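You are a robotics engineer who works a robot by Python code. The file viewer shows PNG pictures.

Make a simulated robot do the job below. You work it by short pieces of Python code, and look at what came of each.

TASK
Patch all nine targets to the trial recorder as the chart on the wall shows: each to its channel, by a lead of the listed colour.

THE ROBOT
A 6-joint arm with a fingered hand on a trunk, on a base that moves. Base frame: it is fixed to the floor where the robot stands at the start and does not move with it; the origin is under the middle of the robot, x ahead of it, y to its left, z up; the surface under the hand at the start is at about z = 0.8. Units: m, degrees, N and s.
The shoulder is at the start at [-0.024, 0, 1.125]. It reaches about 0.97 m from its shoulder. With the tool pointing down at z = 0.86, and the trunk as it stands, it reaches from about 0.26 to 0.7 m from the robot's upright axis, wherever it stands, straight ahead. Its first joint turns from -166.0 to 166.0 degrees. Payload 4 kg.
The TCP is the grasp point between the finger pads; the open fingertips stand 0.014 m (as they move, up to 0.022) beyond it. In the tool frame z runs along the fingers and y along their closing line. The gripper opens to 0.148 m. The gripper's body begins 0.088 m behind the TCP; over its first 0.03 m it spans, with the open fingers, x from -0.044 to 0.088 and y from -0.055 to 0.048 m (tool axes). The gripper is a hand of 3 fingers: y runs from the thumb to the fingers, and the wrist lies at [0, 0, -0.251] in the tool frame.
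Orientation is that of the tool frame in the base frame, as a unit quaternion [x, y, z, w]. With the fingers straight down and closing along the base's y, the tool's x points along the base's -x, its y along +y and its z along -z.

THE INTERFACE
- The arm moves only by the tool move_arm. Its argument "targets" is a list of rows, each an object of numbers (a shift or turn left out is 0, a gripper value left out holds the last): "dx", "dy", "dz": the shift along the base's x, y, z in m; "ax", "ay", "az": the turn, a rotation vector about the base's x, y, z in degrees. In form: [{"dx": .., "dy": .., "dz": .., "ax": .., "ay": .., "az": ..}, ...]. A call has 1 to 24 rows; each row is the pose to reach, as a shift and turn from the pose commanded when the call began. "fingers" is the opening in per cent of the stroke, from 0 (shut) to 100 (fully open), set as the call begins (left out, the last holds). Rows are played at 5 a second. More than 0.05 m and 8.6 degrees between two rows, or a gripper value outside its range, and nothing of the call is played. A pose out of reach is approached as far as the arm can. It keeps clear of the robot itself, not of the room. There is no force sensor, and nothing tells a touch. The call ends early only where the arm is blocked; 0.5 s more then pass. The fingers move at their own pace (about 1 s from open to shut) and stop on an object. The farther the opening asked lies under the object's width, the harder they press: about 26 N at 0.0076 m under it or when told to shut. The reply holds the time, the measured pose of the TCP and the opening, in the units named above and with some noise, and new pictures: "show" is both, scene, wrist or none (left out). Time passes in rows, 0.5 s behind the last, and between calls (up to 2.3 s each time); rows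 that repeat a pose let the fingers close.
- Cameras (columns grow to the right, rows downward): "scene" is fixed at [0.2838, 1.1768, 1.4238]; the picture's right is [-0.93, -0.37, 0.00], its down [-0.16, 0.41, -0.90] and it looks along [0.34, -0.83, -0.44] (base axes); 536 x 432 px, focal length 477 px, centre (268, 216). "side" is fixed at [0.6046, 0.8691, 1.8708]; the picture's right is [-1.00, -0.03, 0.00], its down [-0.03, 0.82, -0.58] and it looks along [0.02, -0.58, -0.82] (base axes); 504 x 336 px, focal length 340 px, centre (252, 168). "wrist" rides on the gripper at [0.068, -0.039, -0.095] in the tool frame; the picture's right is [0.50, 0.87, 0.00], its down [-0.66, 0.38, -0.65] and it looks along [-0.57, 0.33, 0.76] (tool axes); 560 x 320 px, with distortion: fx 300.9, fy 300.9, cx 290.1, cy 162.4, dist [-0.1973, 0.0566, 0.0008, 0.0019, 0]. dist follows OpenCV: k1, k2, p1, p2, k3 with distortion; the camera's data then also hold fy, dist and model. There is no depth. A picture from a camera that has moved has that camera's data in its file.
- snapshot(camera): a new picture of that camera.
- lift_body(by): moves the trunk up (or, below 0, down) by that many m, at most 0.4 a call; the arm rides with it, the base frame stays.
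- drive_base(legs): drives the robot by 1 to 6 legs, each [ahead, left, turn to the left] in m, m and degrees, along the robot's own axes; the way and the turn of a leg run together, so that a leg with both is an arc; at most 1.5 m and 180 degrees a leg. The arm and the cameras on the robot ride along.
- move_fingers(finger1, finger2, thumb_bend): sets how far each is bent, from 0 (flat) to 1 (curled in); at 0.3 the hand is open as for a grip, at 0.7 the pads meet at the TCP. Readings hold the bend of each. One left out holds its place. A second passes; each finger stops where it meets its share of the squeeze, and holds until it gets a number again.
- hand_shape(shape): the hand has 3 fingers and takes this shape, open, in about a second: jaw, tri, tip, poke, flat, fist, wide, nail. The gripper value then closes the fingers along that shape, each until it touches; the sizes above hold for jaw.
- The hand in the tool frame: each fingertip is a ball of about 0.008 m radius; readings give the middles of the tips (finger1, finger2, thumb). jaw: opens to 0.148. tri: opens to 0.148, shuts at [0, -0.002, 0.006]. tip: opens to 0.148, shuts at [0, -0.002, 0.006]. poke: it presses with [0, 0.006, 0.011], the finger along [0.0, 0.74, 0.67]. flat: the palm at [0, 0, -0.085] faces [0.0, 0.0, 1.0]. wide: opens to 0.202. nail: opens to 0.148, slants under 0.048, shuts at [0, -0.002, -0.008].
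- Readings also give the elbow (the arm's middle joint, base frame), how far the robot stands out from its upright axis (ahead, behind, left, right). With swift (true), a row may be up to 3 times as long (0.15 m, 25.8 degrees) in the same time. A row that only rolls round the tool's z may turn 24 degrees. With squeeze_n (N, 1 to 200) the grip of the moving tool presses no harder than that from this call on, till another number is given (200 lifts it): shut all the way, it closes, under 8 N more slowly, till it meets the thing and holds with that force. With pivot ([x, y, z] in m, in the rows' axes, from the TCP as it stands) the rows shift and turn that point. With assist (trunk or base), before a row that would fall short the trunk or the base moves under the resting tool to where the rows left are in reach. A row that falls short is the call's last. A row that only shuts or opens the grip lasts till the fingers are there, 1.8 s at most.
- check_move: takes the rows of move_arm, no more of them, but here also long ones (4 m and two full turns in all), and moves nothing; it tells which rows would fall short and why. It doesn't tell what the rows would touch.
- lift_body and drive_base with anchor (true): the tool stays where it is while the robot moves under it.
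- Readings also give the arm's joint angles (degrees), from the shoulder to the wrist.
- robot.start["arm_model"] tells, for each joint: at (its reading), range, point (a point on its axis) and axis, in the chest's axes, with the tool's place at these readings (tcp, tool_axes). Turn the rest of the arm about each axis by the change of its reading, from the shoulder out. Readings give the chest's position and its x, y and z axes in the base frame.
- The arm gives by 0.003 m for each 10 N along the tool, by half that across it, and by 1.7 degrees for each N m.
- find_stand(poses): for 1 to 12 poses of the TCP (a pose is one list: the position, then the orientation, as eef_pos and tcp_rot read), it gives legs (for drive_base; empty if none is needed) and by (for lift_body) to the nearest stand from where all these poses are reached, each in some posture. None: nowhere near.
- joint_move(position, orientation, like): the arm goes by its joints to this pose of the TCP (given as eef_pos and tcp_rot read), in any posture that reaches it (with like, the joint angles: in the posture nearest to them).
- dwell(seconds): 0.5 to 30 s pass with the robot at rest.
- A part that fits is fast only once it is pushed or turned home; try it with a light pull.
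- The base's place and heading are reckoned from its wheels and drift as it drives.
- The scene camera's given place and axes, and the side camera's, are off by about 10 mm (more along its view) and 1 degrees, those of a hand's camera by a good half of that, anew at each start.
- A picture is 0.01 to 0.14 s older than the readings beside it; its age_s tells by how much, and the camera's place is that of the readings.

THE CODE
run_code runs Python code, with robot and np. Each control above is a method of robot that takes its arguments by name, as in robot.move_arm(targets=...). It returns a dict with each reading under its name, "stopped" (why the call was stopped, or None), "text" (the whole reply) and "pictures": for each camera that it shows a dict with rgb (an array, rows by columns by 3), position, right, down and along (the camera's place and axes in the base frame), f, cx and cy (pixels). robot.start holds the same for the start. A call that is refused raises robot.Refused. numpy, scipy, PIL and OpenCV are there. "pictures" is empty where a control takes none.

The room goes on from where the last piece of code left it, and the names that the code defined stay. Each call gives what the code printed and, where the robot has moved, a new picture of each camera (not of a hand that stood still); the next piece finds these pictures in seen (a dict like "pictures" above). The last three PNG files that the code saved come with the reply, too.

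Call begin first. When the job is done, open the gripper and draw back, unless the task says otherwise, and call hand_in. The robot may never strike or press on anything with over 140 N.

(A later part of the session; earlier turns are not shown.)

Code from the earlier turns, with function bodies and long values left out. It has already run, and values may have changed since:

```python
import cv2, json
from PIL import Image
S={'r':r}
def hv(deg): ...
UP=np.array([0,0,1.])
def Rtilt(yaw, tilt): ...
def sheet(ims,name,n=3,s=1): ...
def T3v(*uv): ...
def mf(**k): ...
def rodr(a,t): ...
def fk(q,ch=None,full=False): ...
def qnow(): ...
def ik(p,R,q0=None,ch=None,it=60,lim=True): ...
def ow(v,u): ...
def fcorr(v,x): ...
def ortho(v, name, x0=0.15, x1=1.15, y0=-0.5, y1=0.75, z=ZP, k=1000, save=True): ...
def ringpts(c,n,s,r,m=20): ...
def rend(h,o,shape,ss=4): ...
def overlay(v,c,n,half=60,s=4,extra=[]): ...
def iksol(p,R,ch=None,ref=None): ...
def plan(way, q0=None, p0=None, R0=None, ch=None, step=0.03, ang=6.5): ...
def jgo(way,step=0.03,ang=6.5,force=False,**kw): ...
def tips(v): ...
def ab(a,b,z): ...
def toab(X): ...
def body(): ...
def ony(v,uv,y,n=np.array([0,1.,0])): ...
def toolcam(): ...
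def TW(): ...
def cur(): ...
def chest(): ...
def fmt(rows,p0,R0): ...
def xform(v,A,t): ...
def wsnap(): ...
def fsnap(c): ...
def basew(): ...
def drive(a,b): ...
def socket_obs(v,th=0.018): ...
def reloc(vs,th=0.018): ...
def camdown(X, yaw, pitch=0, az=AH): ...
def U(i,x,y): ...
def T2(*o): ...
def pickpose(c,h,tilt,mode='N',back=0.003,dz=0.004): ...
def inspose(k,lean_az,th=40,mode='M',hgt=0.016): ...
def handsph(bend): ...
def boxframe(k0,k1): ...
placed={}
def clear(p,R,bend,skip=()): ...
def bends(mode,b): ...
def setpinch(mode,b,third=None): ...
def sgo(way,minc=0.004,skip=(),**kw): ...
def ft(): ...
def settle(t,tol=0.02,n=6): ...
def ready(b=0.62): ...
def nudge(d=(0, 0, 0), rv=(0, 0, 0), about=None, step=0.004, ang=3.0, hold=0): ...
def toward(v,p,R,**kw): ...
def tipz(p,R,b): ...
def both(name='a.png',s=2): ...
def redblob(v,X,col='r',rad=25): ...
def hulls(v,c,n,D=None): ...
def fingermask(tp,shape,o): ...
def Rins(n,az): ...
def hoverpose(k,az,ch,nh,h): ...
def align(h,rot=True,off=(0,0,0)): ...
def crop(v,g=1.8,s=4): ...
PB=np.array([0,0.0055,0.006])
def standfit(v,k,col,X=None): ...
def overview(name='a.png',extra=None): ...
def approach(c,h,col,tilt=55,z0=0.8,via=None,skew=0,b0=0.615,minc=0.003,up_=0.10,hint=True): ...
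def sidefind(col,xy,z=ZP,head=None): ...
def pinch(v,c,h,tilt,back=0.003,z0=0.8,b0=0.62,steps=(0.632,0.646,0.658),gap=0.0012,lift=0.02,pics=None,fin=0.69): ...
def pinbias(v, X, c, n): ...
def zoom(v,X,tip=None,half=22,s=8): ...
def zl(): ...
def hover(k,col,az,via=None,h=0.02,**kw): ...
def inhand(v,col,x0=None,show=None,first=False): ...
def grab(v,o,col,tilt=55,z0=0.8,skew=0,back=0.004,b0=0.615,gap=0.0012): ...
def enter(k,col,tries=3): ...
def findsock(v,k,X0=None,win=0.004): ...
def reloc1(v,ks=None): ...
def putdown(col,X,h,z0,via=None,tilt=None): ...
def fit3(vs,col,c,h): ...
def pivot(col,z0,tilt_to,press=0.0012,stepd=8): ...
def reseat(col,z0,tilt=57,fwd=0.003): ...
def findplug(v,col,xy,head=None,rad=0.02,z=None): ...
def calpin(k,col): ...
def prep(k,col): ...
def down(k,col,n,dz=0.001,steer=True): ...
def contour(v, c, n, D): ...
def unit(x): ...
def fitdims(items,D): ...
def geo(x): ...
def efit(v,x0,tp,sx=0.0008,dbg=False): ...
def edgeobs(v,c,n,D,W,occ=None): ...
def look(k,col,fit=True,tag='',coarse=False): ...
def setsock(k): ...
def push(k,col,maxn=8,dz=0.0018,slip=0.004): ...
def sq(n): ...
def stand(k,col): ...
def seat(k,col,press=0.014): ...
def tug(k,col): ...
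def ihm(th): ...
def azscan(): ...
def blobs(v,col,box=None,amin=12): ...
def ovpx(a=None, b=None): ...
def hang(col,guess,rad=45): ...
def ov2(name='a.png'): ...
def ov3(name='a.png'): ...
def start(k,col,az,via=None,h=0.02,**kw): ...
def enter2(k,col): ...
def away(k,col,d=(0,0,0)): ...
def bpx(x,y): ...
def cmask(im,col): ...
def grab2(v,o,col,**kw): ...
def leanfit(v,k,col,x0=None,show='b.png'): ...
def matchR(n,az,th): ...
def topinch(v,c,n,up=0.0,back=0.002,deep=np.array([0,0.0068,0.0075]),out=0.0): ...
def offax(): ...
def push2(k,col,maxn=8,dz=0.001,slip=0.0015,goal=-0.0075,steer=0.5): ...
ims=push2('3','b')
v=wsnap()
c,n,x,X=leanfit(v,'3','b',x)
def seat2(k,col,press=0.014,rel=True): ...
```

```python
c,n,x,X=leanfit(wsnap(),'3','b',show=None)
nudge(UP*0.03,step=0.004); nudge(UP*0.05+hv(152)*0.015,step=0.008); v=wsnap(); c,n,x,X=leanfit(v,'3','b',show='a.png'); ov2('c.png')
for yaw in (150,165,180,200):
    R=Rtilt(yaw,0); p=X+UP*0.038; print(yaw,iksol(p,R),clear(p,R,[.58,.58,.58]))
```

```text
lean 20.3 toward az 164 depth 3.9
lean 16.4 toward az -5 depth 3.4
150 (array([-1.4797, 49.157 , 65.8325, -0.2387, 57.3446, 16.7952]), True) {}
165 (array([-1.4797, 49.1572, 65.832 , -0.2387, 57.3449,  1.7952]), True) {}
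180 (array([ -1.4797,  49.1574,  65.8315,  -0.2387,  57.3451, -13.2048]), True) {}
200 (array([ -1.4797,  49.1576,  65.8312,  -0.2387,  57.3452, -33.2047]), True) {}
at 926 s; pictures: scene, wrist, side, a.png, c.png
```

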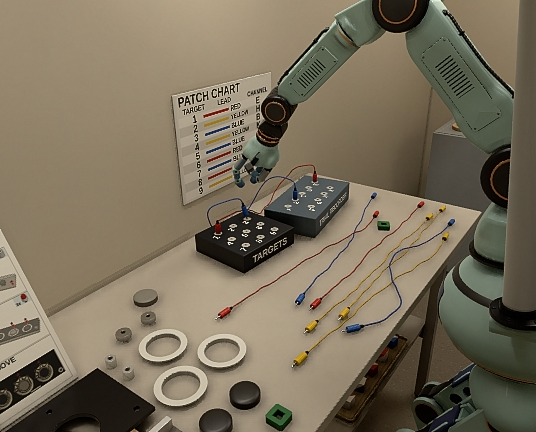

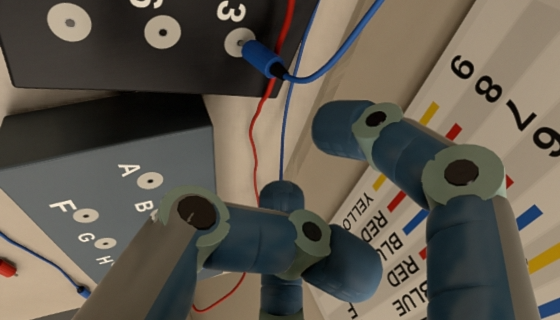

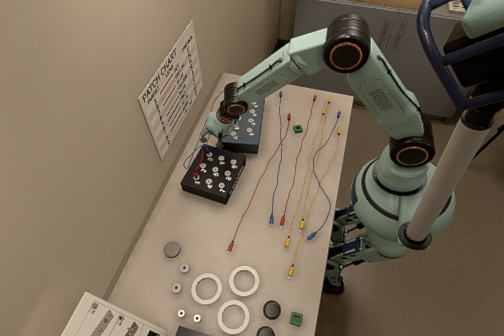

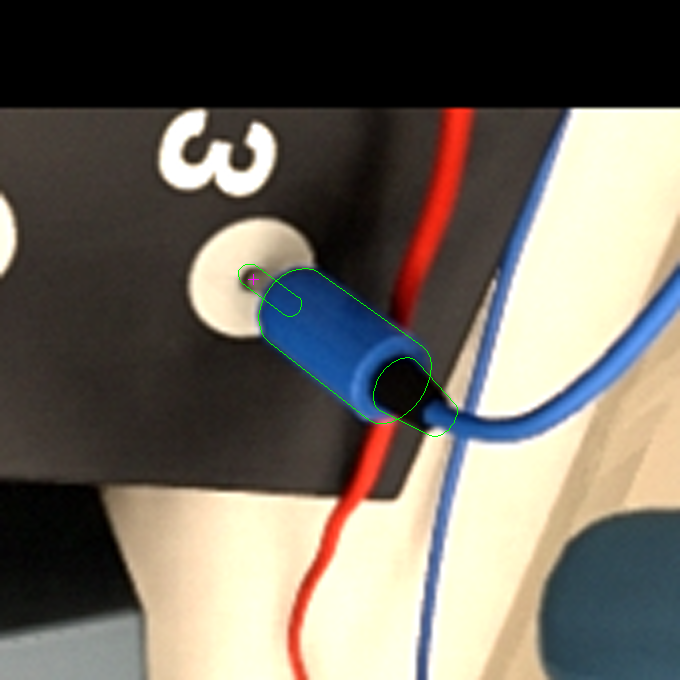

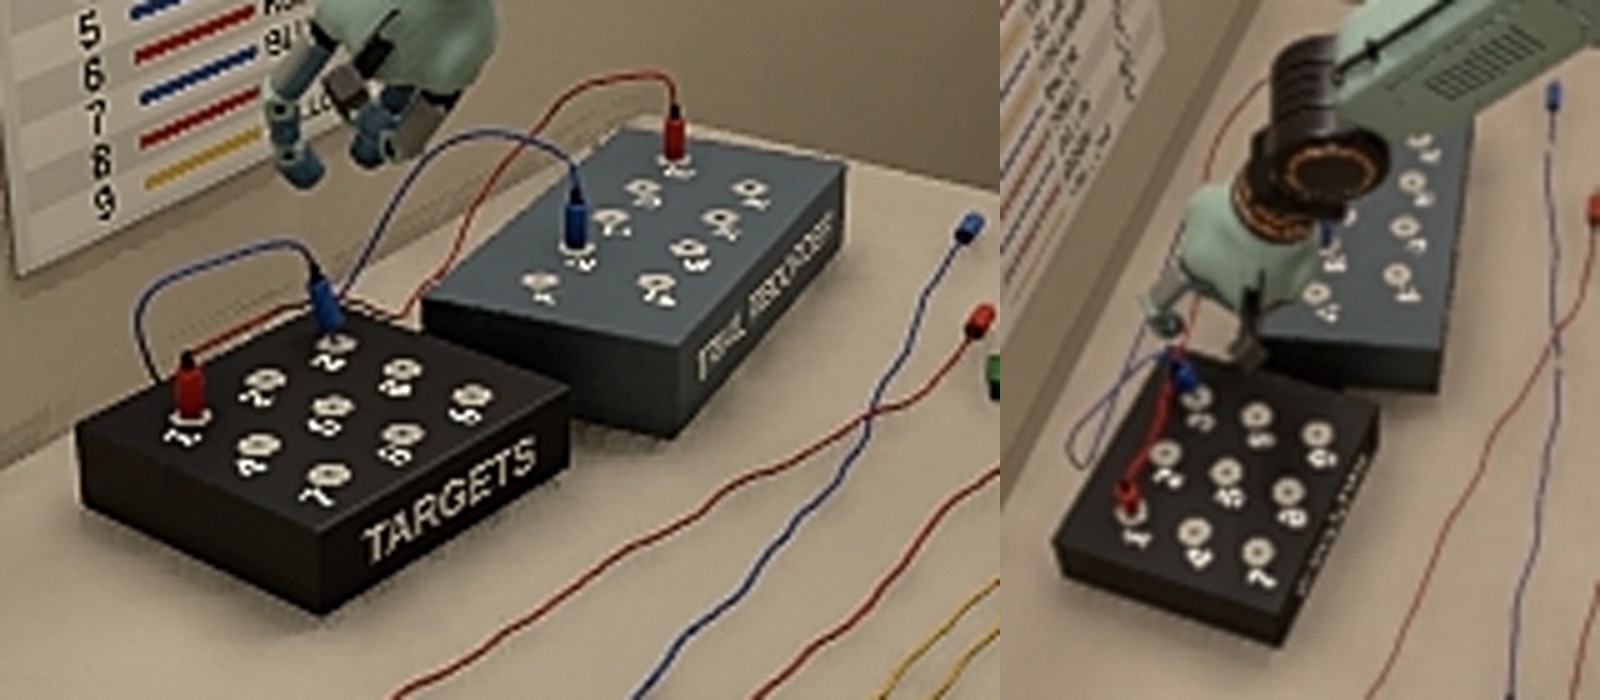

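```python
C3=np.array([0,0,0.006])
def open3(b=0.57):
    if S['r']['bend'][2]>0.75:
        mf(finger1=0.52,finger2=0.52); settle([0.52,0.52,S['r']['bend'][2]],0.04); mf(thumb_bend=0.52); settle([0.52]*3,0.03)
    mf(finger1=b,finger2=b,thumb_bend=b); settle([b]*3,0.015)
nudge(UP*0.02,step=0.01); open3(); ft()
R=Rtilt(205,0); B=c-n*0.0215
sgo([(B+UP*0.07-R@C3,R),(B+UP*0.025-R@C3,R)],step=0.01,ang=5); v=wsnap(); reloc1(v); v=wsnap(); setsock('3'); c,n,x,X=leanfit(v,'3','b'); ov2()
```

```text
[0.56, 0.56, 0.56] [[0.0293, 0.0174, 0.0063], [-0.0303, 0.0165, 0.0057], [-0.0001, -0.034, 0.0062]]
off by [-0.0006  0.0003 -0.003 ] 0.2
reloc 3 [ 1.  -0.3  0. ]
lean 15.7 toward az 4 depth 2.9
at 936 s; pictures: scene, wrist, side, b.png, a.png
```

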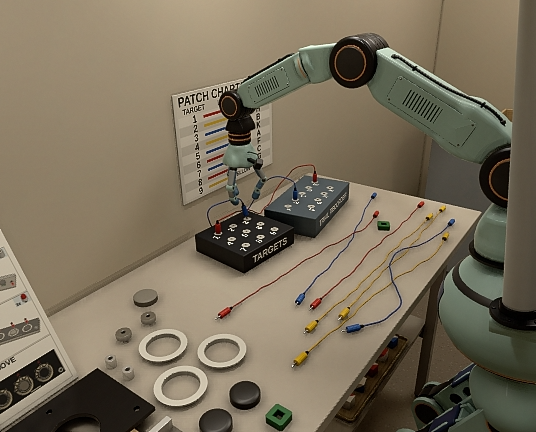

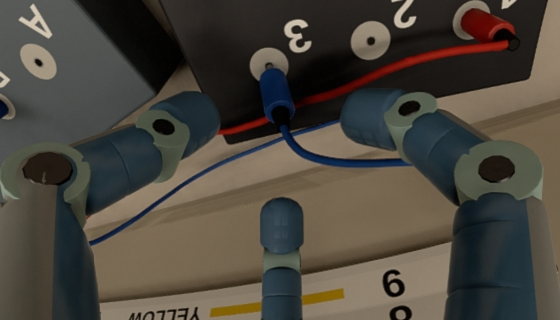

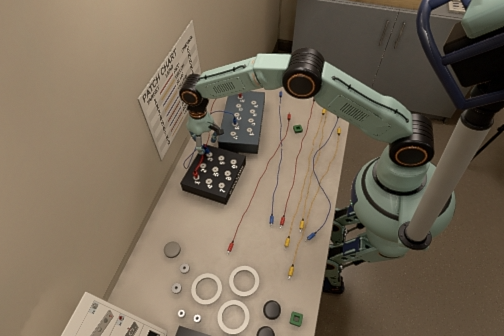

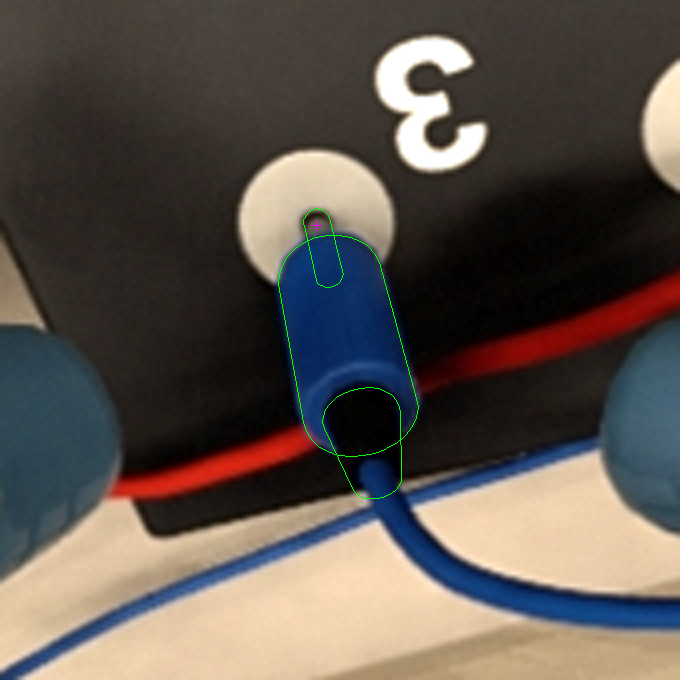

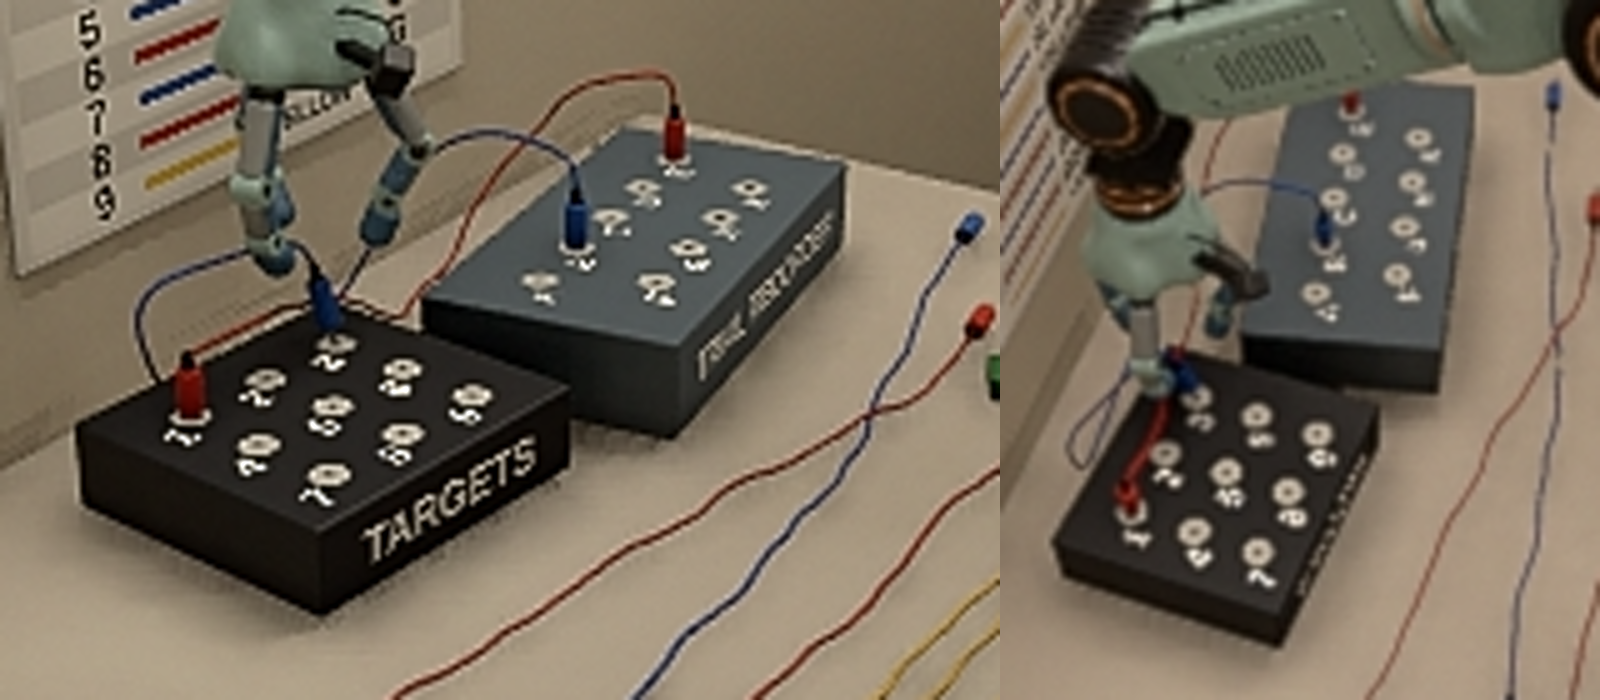

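```python
p,R=v['tool']; B=c-n*0.0135+UP*0.0085; B=B+unit((X-B)*[1,1,0])*0.001; nudge(B-(p+R@C3),step=0.004); sq(8); ims=[]
for b in (0.62,0.65,0.67,0.70): mf(finger1=b,finger2=b,thumb_bend=b); ims.append(crop(wsnap(),1.6,3))
ft(); v=wsnap(); c,n,x,X=leanfit(v,'3','b',x,show=None); p,R=v['tool']; m=p+R@np.mean(S['r']['fingertips'],0); print((m-X)*1000)
sheet(ims,'a.png',4,0.9)
```

```text
[0.68, 0.67, 0.7] [[0.0103, 0.0044, 0.0078], [-0.0102, 0.0051, 0.008], [-0.0003, -0.0066, 0.0055]]
lean 55.7 toward az -12 depth 10.4
[11.324   0.3269 45.2852]
at 942 s; pictures: scene, wrist, side, a.png
```

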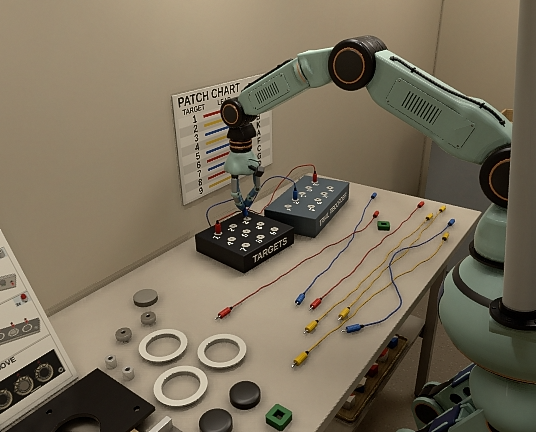

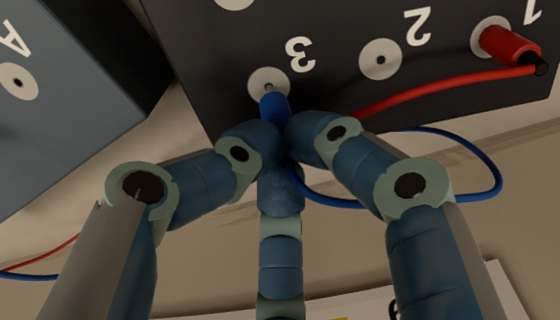

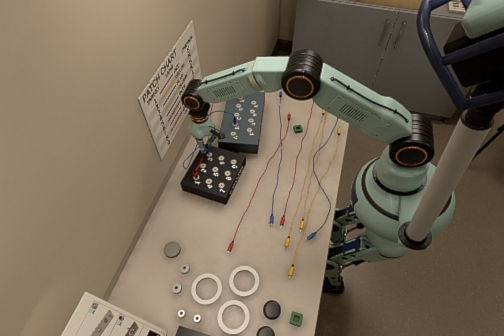

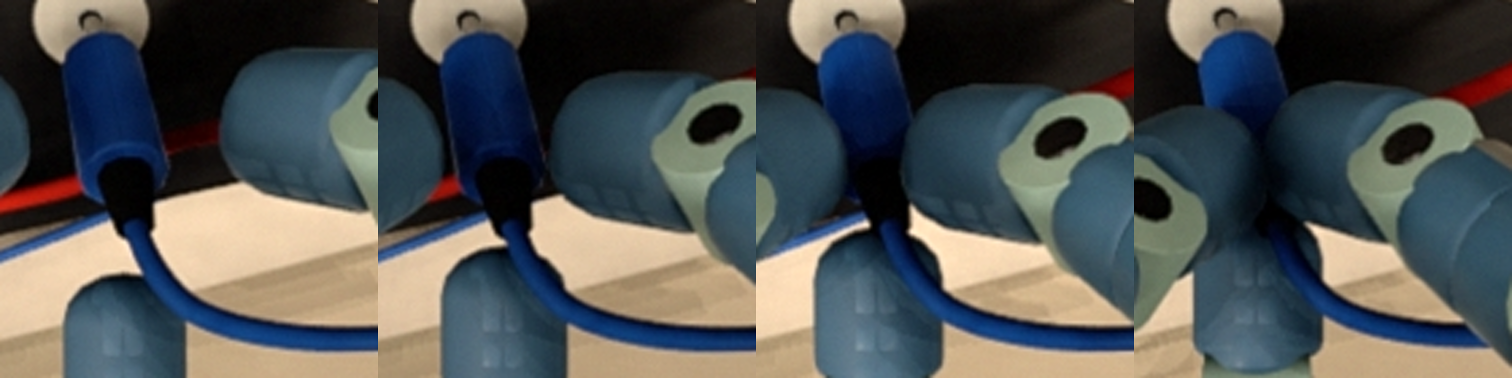

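```python
def ccen(tp):
    tp=np.array(tp); A=2*(tp[1:,:2]-tp[0,:2]); b=(tp[1:,:2]**2).sum(1)-(tp[0,:2]**2).sum(); c=np.linalg.solve(A,b); return np.r_[c,tp[:,2].mean()]
X=findsock(v,'3',S['X0']); m=p+R@ccen(S['r']['fingertips']); print((m-X)*1000)
nudge((X-m)*[1,1,0],step=0.0015); sq(20); ft(); ims=[]; v=wsnap(); z0=v['tool'][0][2]; ims.append(crop(v,1.6,3))
for i in range(4):
    nudge(-UP*0.003,step=0.0015); v=wsnap(); ims.append(crop(v,1.6,3)); print((i+1)*3,round((z0-v['tool'][0][2])*1000,1),end=' '); ft()
    if (i+1)*0.003-(z0-v['tool'][0][2])>0.006: break
sheet(ims,'a.png',5,0.8)
```

```text
[13.7679  1.5635 45.2917]
[0.68, 0.68, 0.69] [[0.009, 0.0055, 0.0071], [-0.0093, 0.006, 0.007], [-0.0003, -0.0088, 0.0063]]
3 1.7 [0.68, 0.68, 0.69] [[0.009, 0.0055, 0.0071], [-0.0093, 0.006, 0.007], [-0.0003, -0.0088, 0.0063]]
6 4.5 [0.68, 0.68, 0.69] [[0.009, 0.0055, 0.0071], [-0.0093, 0.006, 0.007], [-0.0003, -0.0088, 0.0063]]
9 5.9 [0.68, 0.68, 0.7] [[0.0092, 0.0061, 0.0082], [-0.0093, 0.006, 0.007], [0.0002, -0.0066, 0.0058]]
12 7.2 [0.68, 0.68, 0.7] [[0.0092, 0.0061, 0.0082], [-0.0093, 0.006, 0.007], [0.0002, -0.0066, 0.0058]]
at 947 s; pictures: scene, wrist, side, a.png
```

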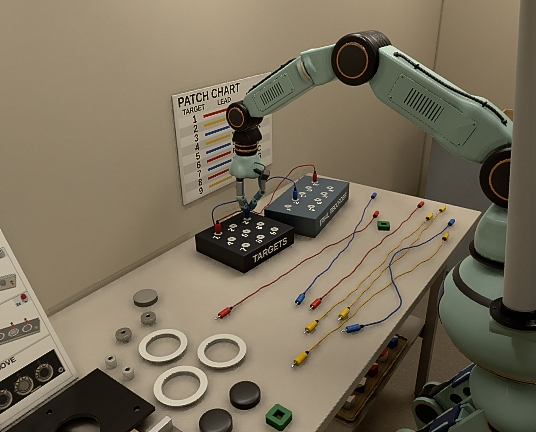

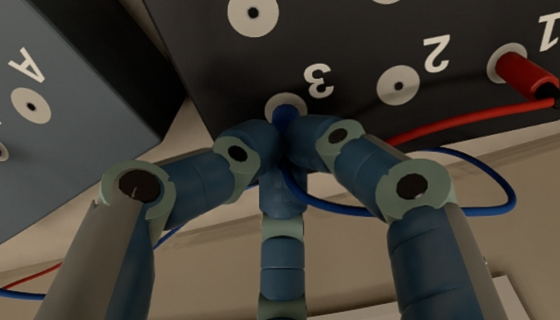

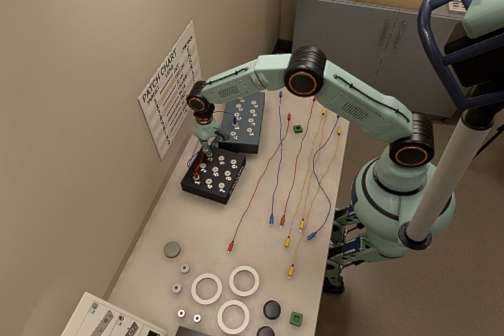

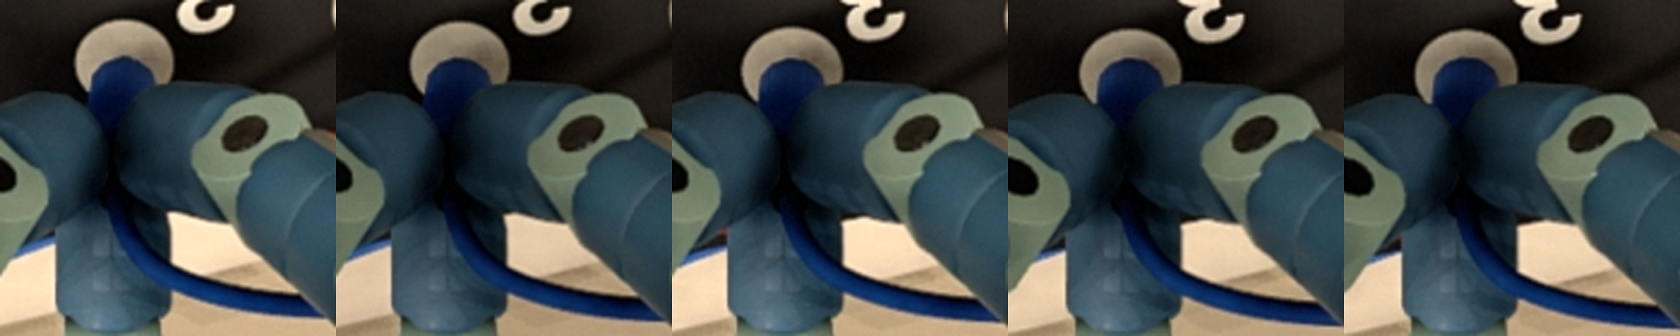

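```python
for i in range(4,8):
    nudge(-UP*0.003,step=0.0015); v=wsnap(); d=z0-v['tool'][0][2]; print((i+1)*3,round(d*1000,1),end=' '); ft()
    if (i+1)*0.003-d>0.008: break
nudge(UP*0.009,step=0.003); mf(finger1=0.65,finger2=0.65,thumb_bend=0.65); mf(finger1=0.60,finger2=0.60,thumb_bend=0.60); sq(13)
v,g,X,im=stand('3','b'); S['seatX']=X; print(g); Image.fromarray(im).save('a.png'); leanfit(v,'3','b',np.array([0,0,13.]));
```

```text
15 11.3 [0.68, 0.68, 0.7] [[0.0092, 0.0061, 0.0082], [-0.0093, 0.006, 0.007], [0.0002, -0.0066, 0.0058]]
18 11.6 [0.68, 0.68, 0.7] [[0.008, 0.0057, 0.0077], [-0.0093, 0.006, 0.007], [-0.0001, -0.0082, 0.0063]]
21 11.8 [0.69, 0.68, 0.68] [[0.009, 0.0044, 0.0066], [-0.0092, 0.0047, 0.0069], [-0.0004, -0.0094, 0.0047]]
0.0015
lean 0.7 toward az -61 depth 13.1
at 953 s; pictures: scene, wrist, side, a.png, b.png
```

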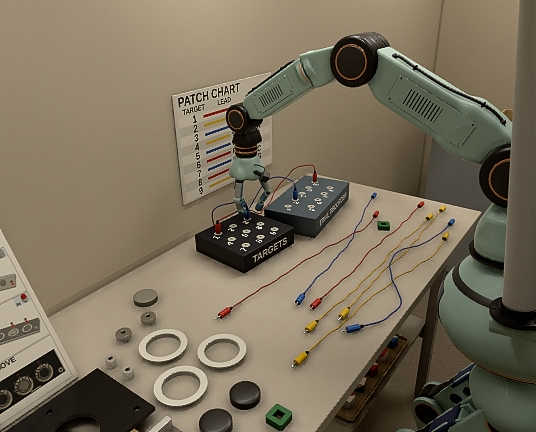

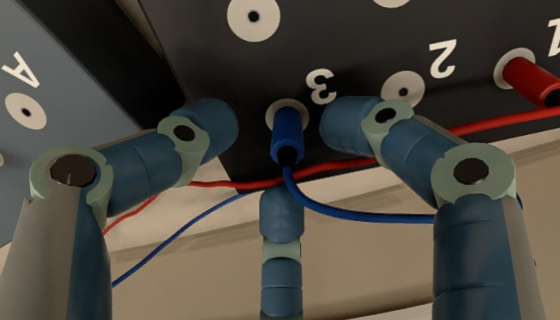

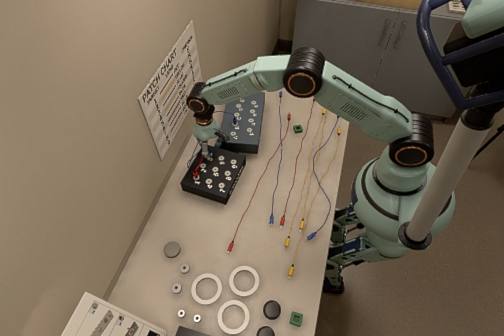

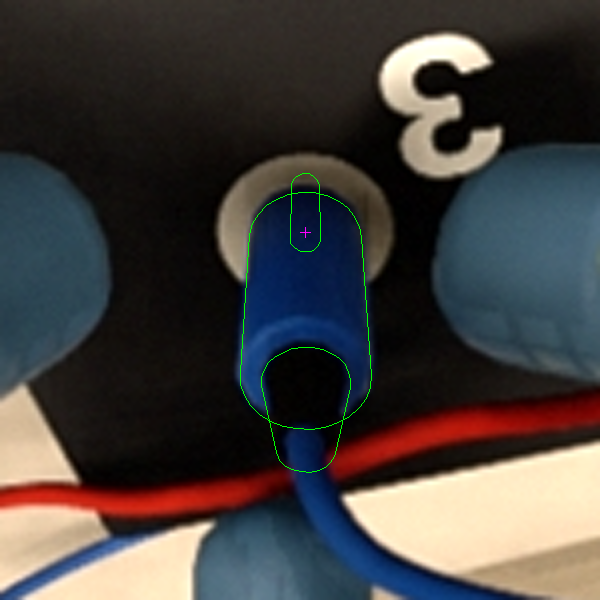

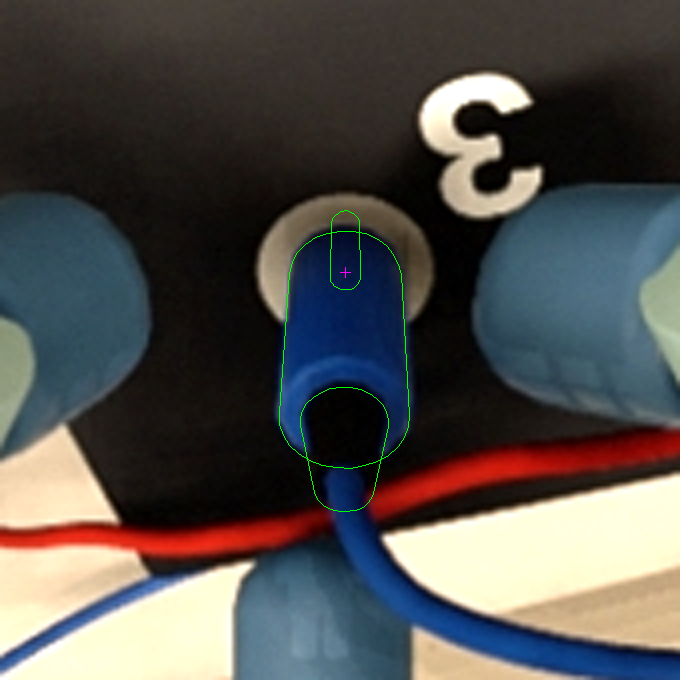

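```python
def tug3(k,col):
    X=S['seatX']; p,R=wsnap()['tool']; nudge(X+UP*0.021-(p+R@C3),step=0.004); sq(3)
    for b in (0.64,0.655,0.67): mf(finger1=b,finger2=b,thumb_bend=b)
    ft(); nudge(UP*0.004,step=0.002); ft()
    mf(finger1=0.64,finger2=0.64,thumb_bend=0.64); mf(finger1=0.60,finger2=0.60,thumb_bend=0.60); sq(13); nudge(UP*0.008)
    v,g,X,i2=stand(k,col); print('gap after pull',g); Image.fromarray(i2).save('a.png'); return g
g=tug3('3','b')
if g<0.0021:
    placed['3']='b'; nudge(UP*0.06,step=0.008); v1=wsnap(); nudge(UP*0.07,step=0.015); sheet([v1['rgb'],wsnap()['rgb']],'b.png',2,1.0); ov3('c.png')
```

```text
[0.66, 0.65, 0.67] [[0.0131, 0.0087, 0.005], [-0.0151, 0.0081, 0.0063], [-0.0001, -0.0143, 0.0056]]
[0.67, 0.65, 0.67] [[0.0115, 0.0075, 0.0054], [-0.0147, 0.0083, 0.0066], [-0.0001, -0.0143, 0.0056]]
gap after pull 0.00175
at 966 s; pictures: scene, wrist, side, a.png, b.png, c.png
```

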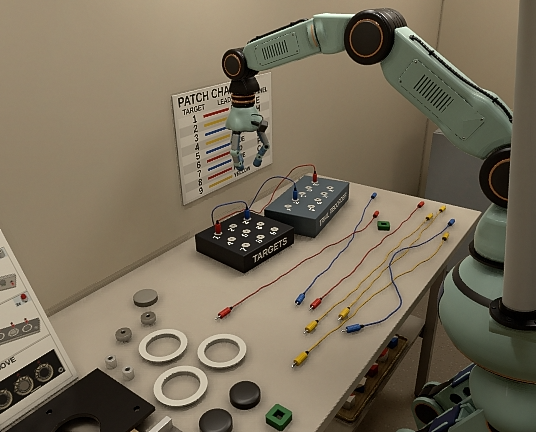

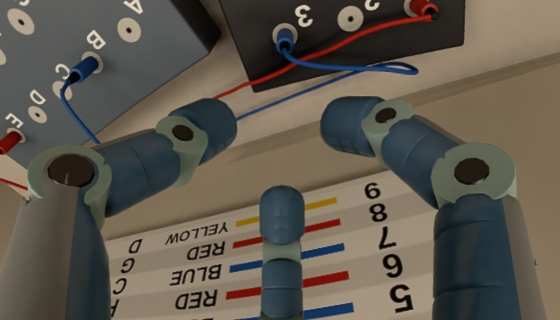

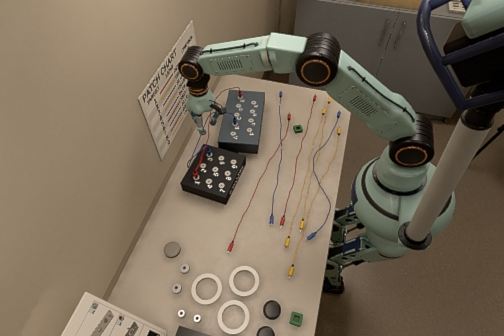

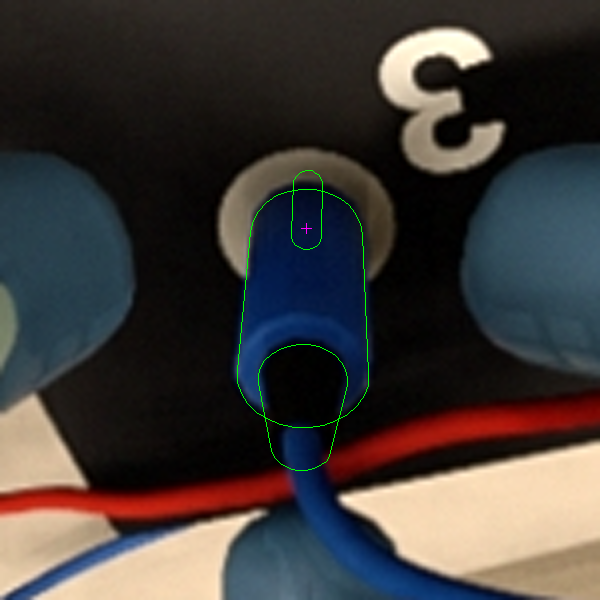

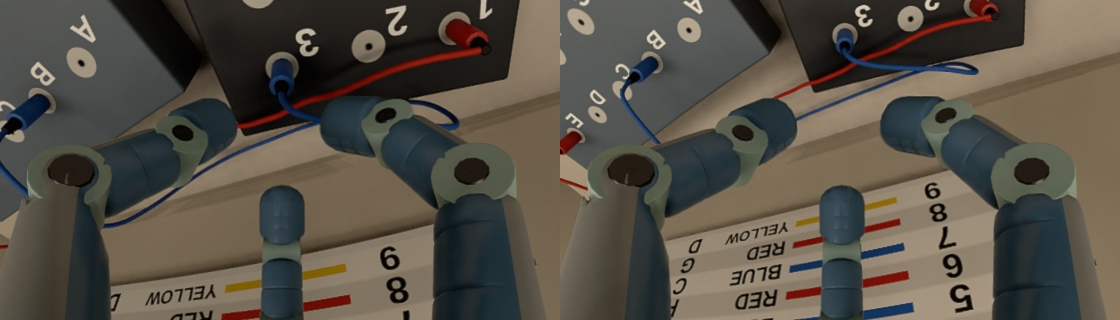

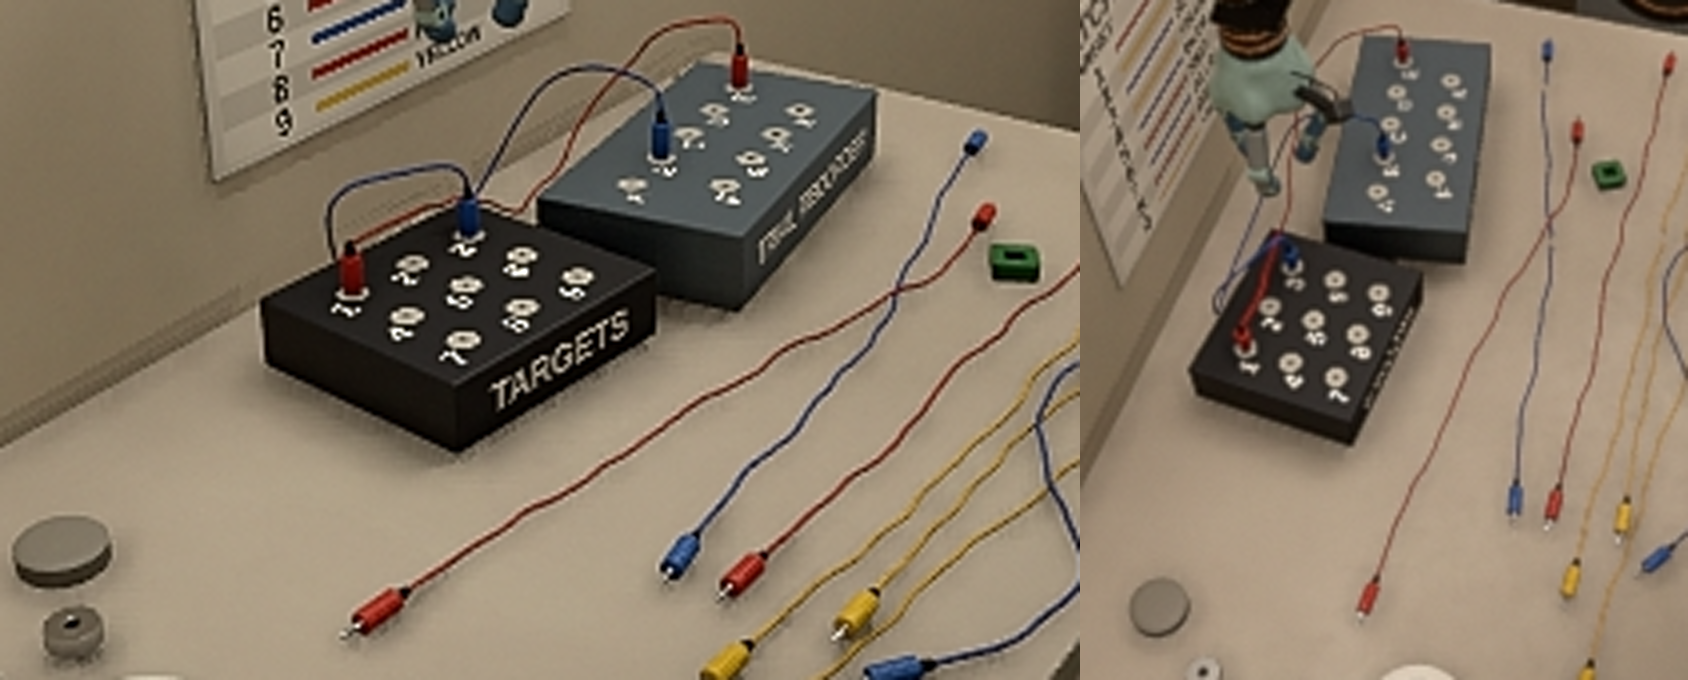

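```python
sgo([(ab(0.72,0.33,1.10),None)],step=0.04)
PL={'r2L':('r',0.702,0.440,76),'r2R':('r',0.482,-0.161,-95),'b1L':('b',0.558,0.338,85),'b1R':('b',0.513,-0.300,-90),'r1L':('r',0.521,0.342,76),'r1R':('r',0.360,-0.277,-100),'y1L':('y',0.508,0.421,80),'y1R':('y',0.327,-0.192,-100),'y2L':('y',0.452,0.355,80),'y2R':('y',0.293,-0.263,-100),'y3L':('y',0.50,0.52,75),'y3R':('y',0.273,-0.078,-100),'b2L':('b',0.425,0.397,50),'b2R':('b',0.263,-0.178,-100)}
def survey(keys=None):
    v=fsnap('side'); out={}
    for k,(c,x,y,h) in PL.items():
        if keys and k not in keys: continue
        o=findplug(v,c,np.array([x,y]),h)
        if o is not None: out[k]=o; print(k,o[0][:2].round(3),'ab',toab(o[0])[:2].round(3),round(float(o[1])))
    return out
SV=survey()
def pickscan(o,sks=(-30,-20,-10,0,10,20,30),tilt=55):
    for sk in sks:
        p,R=pickpose(o[0],o[1]+sk,tilt,dz=0.007); q,g=iksol(p,R); d=clear(p,R,[.615,.615,1]); d.pop('table',0); print(sk,q.round(0),g,d)
pickscan(SV['r2R'])
```

```text
r2L [0.696 0.438] ab [0.566 0.597] 91
r2R [ 0.481 -0.156] ab [ 0.505 -0.032] -105
no plug found
no plug found
r1L [0.521 0.34 ] ab [0.42  0.458] 74
r1R [ 0.361 -0.277] ab [ 0.418 -0.179] -118
y1L [0.505 0.414] ab [0.386 0.527] 68
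y1R [ 0.328 -0.183] ab [ 0.363 -0.096] -92
y2L [0.454 0.35 ] ab [0.353 0.452] 87
no plug found
y3L [0.498 0.516] ab [0.354 0.623] 72
y3R [ 0.276 -0.073] ab [ 0.286 -0.002] -110
b2L [0.423 0.395] ab [0.312 0.488] 45
no plug found
-30 [ 13.  54.  94. -58.  64. -26.] True {'rbox': 0.0084, 'nut': 0.0004}
-20 [ 12.  52. 102. -69.  58. -22.] True {'rbox': 0.0191, 'nut': -0.0076}
-10 [ 12.  50. 110. -82.  54. -16.] True {'nut': -0.0085}
0 [ 12.  48. 117. -96.  52.  -9.] True {'nut': -0.0085}
10 [  14.   47.  123. -112.   52.   -2.] True {'nut': -0.0085}
20 [  17.   47.  128. -128.   55.    4.] True {'nut': -0.0038}
30 [  21.   47.  133. -144.   59.    7.] True {'nut': -0.0009}
at 967 s; pictures: scene, wrist, side
```

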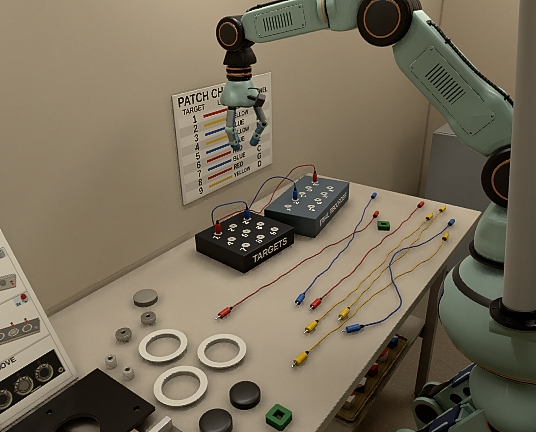

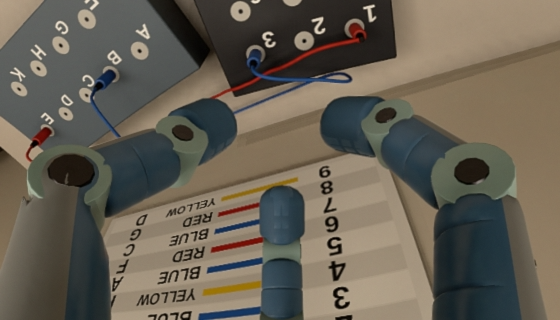

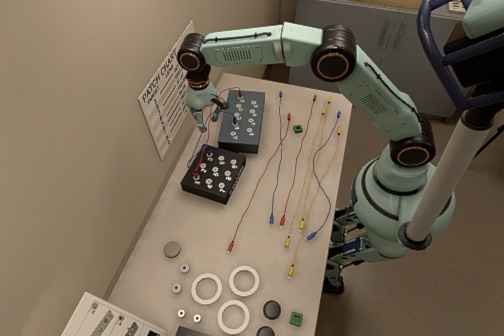

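```python
ready(0.615); o=SV['r2R']; o=(o[0],-97.)
print(clear(*pickpose(o[0],o[1],33,dz=0.006),[.615,.615,1]))
v,o=approach(o[0],o[1],'r',tilt=33,via=[(ab(0.56,0.20,1.08),Rtilt(-40,20))]); ortho(v,'a.png',0.40,0.56,-0.22,-0.04,0.812,3500);
```

```text
{'table': 0.0021, 'nut': 0.002}
pos [0.4826, -0.1569, 0.8304] q [22.9, 37.5, 0.0, 120.1, -95.0, 25.1, -28.5] w 0.0367 [0.61, 0.61, 1.0] [[0.0212, 0.0114, 0.0057], [-0.0221, 0.012, 0.0066], [0.0, 0.0278, -0.0376]] base [0.1952, 0.2303, -14.4] t 980.3
plug (array([ 0.4768, -0.1591,  0.806 ]), np.float64(-94.30515526916932)) {'table': 0.0004, 'nut': 0.0031}
at 980 s; pictures: scene, wrist, side, b.png, a.png
```

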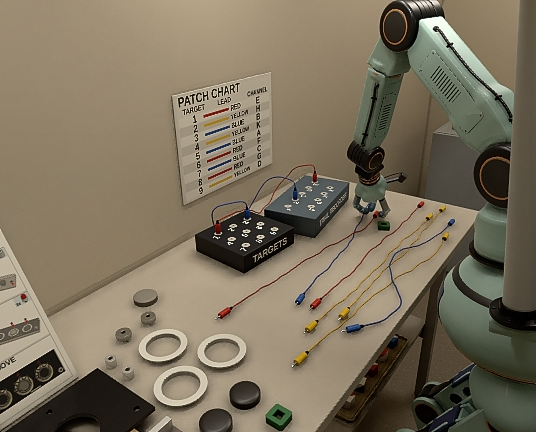

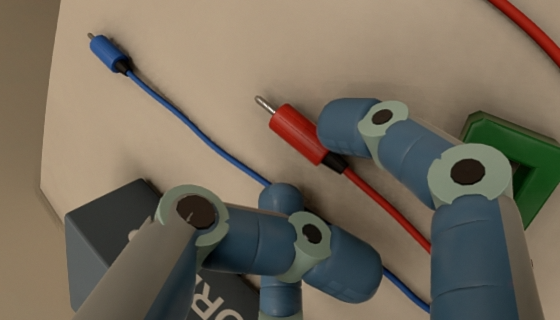

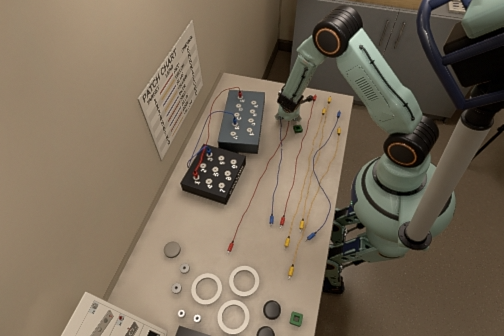

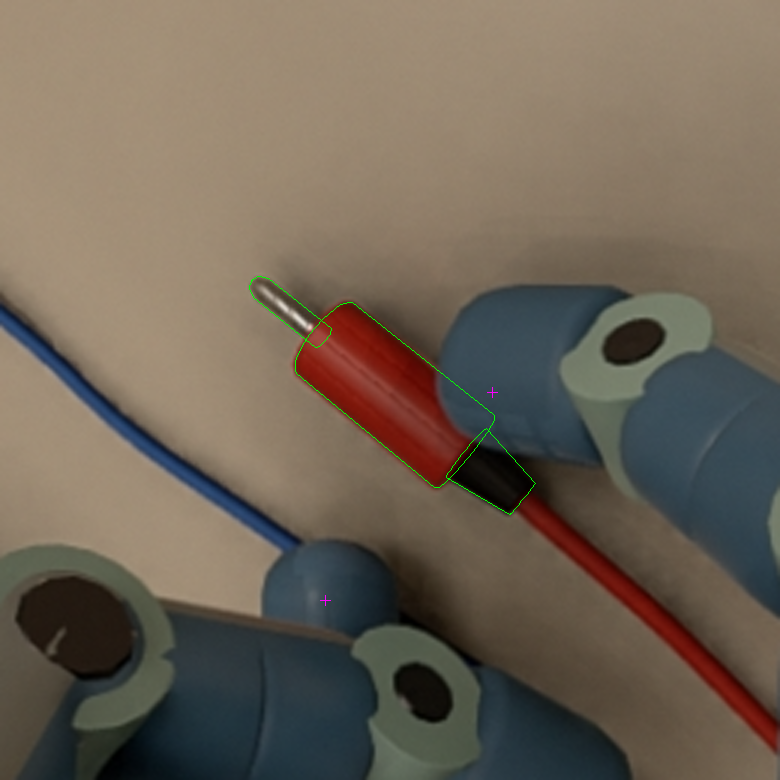

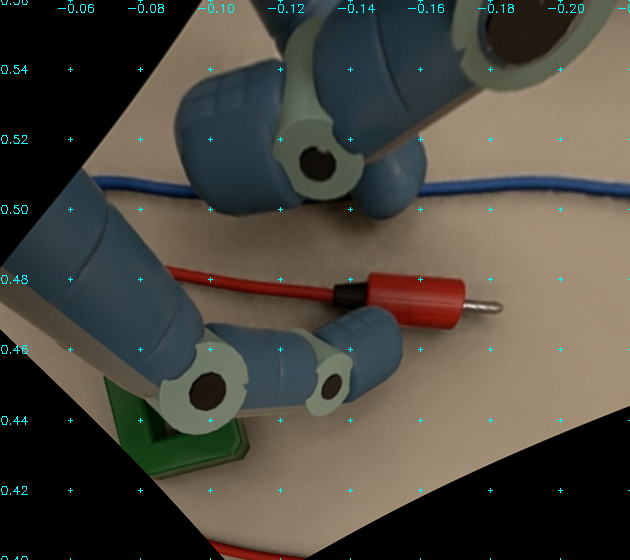

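```python
print(clear(*pickpose(o[0],o[1]-10,28,dz=0.006),[.625,.625,1]))
mf(finger1=0.625,finger2=0.625); pics=[]
v=pinch(v,o[0],o[1]-10,28,back=0.001,b0=0.625,steps=(0.64,0.655),pics=pics,gap=0.0008,lift=0.004,fin=0.68)
nudge(hv(-106)*0.068,step=0.006); nudge(-UP*0.003); pics.append(wsnap()); mf(finger1=0.648,finger2=0.648); mf(finger1=0.625,finger2=0.625); nudge(UP*0.012); v=wsnap(); pics.append(v)
sheet([x['rgb'][40:260,200:420] for x in pics],'a.png',5,1.4); o=findplug(v,'r',o[0]+hv(-106)*0.068,-100); print(o); pickscan(o,(-10,0,10))
```

```text
{'table': 0.0024, 'nut': 0.0032}
[[ 19.3  11.6   6.2 -20.4  11.3   5.8]
 [ 17.3  10.    5.9 -17.    9.9   6. ]
 [ 15.1   8.4   5.6 -14.3   9.2   6. ]
 [ 13.5   5.5   8.6 -12.8   6.6   6.8]
 [ 11.6   8.7   7.9 -12.8   6.6   6.8]]
(array([ 0.458 , -0.2264,  0.8065]), np.float64(-102.40642797797852))
-10 [ 21.  50. 108. -92.  50. -17.] True {}
0 [  22.   49.  115. -109.   49.   -9.] True {}
10 [  25.   48.  121. -126.   50.   -2.] True {'nut': 0.0219}
at 995 s; pictures: scene, wrist, side, a.png
```

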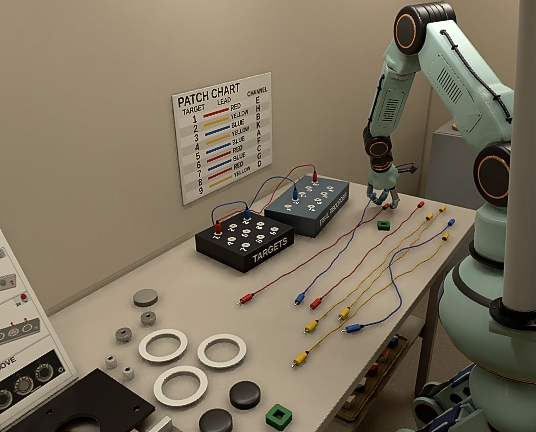

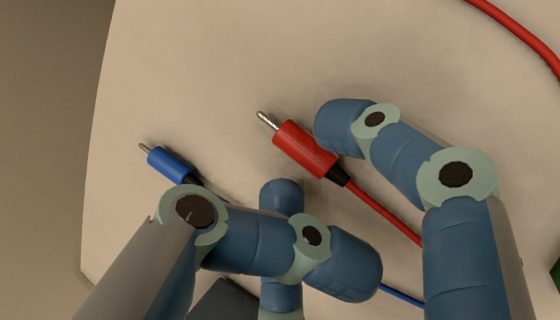

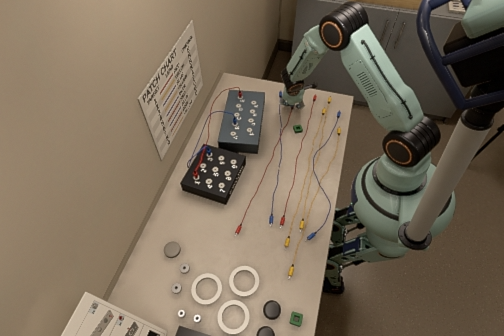

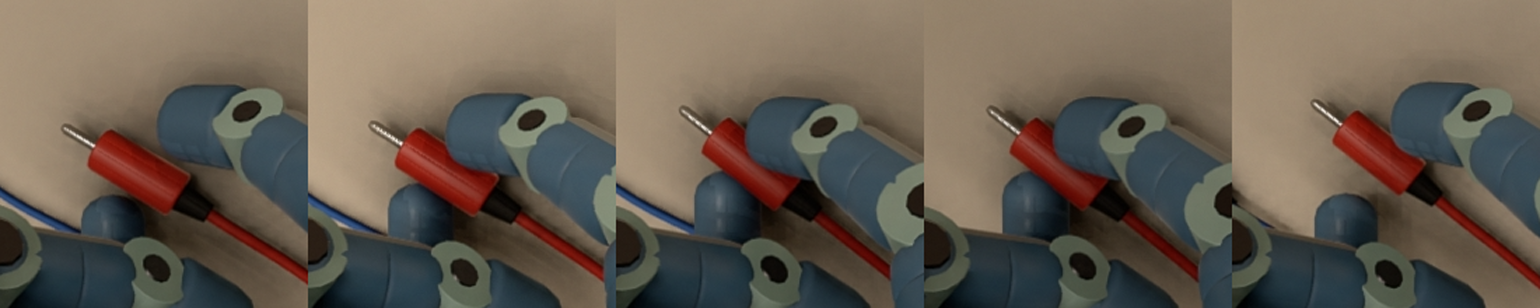

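```python
v,o=approach(o[0],o[1],'r',up_=0.012,skew=0); ok=grab2(v,o,'r',skew=0,back=0.002,gap=0.0007); print(offax())
for az in (210,225,240):
    p,R=hoverpose('F',az,*S['ih'][:2],0); print(az,iksol(p,R),clear(*hoverpose('F',az,*S['ih'][:2],-0.009),S['r']['bend']))
```

```text
pos [0.4588, -0.225, 0.8292] q [22.3, 47.9, 0.0, 115.5, -108.0, 48.8, -10.3] w 0.0365 [0.61, 0.61, 1.0] [[0.0206, 0.0125, 0.0055], [-0.0208, 0.0129, 0.0066], [-0.0006, 0.0281, -0.038]] base [0.1952, 0.2303, -14.4] t 997.8
plug (array([ 0.4574, -0.2265,  0.806 ]), np.float64(-103.11736973701196)) {'table': -0.0021, 'nut': 0.0228}
[[ 20.6  12.5   5.5 -20.6  11.7   5.5]
 [ 17.8   9.4   5.9 -17.8   9.8   5.7]
 [ 15.9   8.1   6.4 -17.5   8.6   6.3]
 [ 15.2   8.5   5.6 -14.7   8.4   6.2]
 [ 12.    6.4   8.5 -12.3   6.7   8.2]
 [ 12.3   7.9   8.  -12.4   8.5   8.1]]
in hand [-0.0001  0.0094  0.0128] [35.5  2.1] tips along -0.0032 off axis 0.0037 sep 0.0247
True [0.0011 0.0086 0.0115] [33.3872  0.0186] {'sd': np.float64(0.00028352072937400997), 'n': 44, 'tot': 44}
(np.float64(2.3), np.float64(2.6), np.float64(24.7))
210 (array([  30.1245,   34.7173,  107.1566,   63.4372,   40.8843, -127.6041]), True) {'rbox': 0.0148}
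225 (array([  30.6776,   38.6131,   98.4071,   51.9729,   50.268 , -129.6052]), True) {'rbox': 0.0148}
240 (array([  30.1113,   42.8565,   88.9023,   42.8038,   59.7475, -133.2509]), True) {'rbox': 0.0148, 'B': 0.0226}
at 1006 s; pictures: scene, wrist, side, a.png, b.png
```

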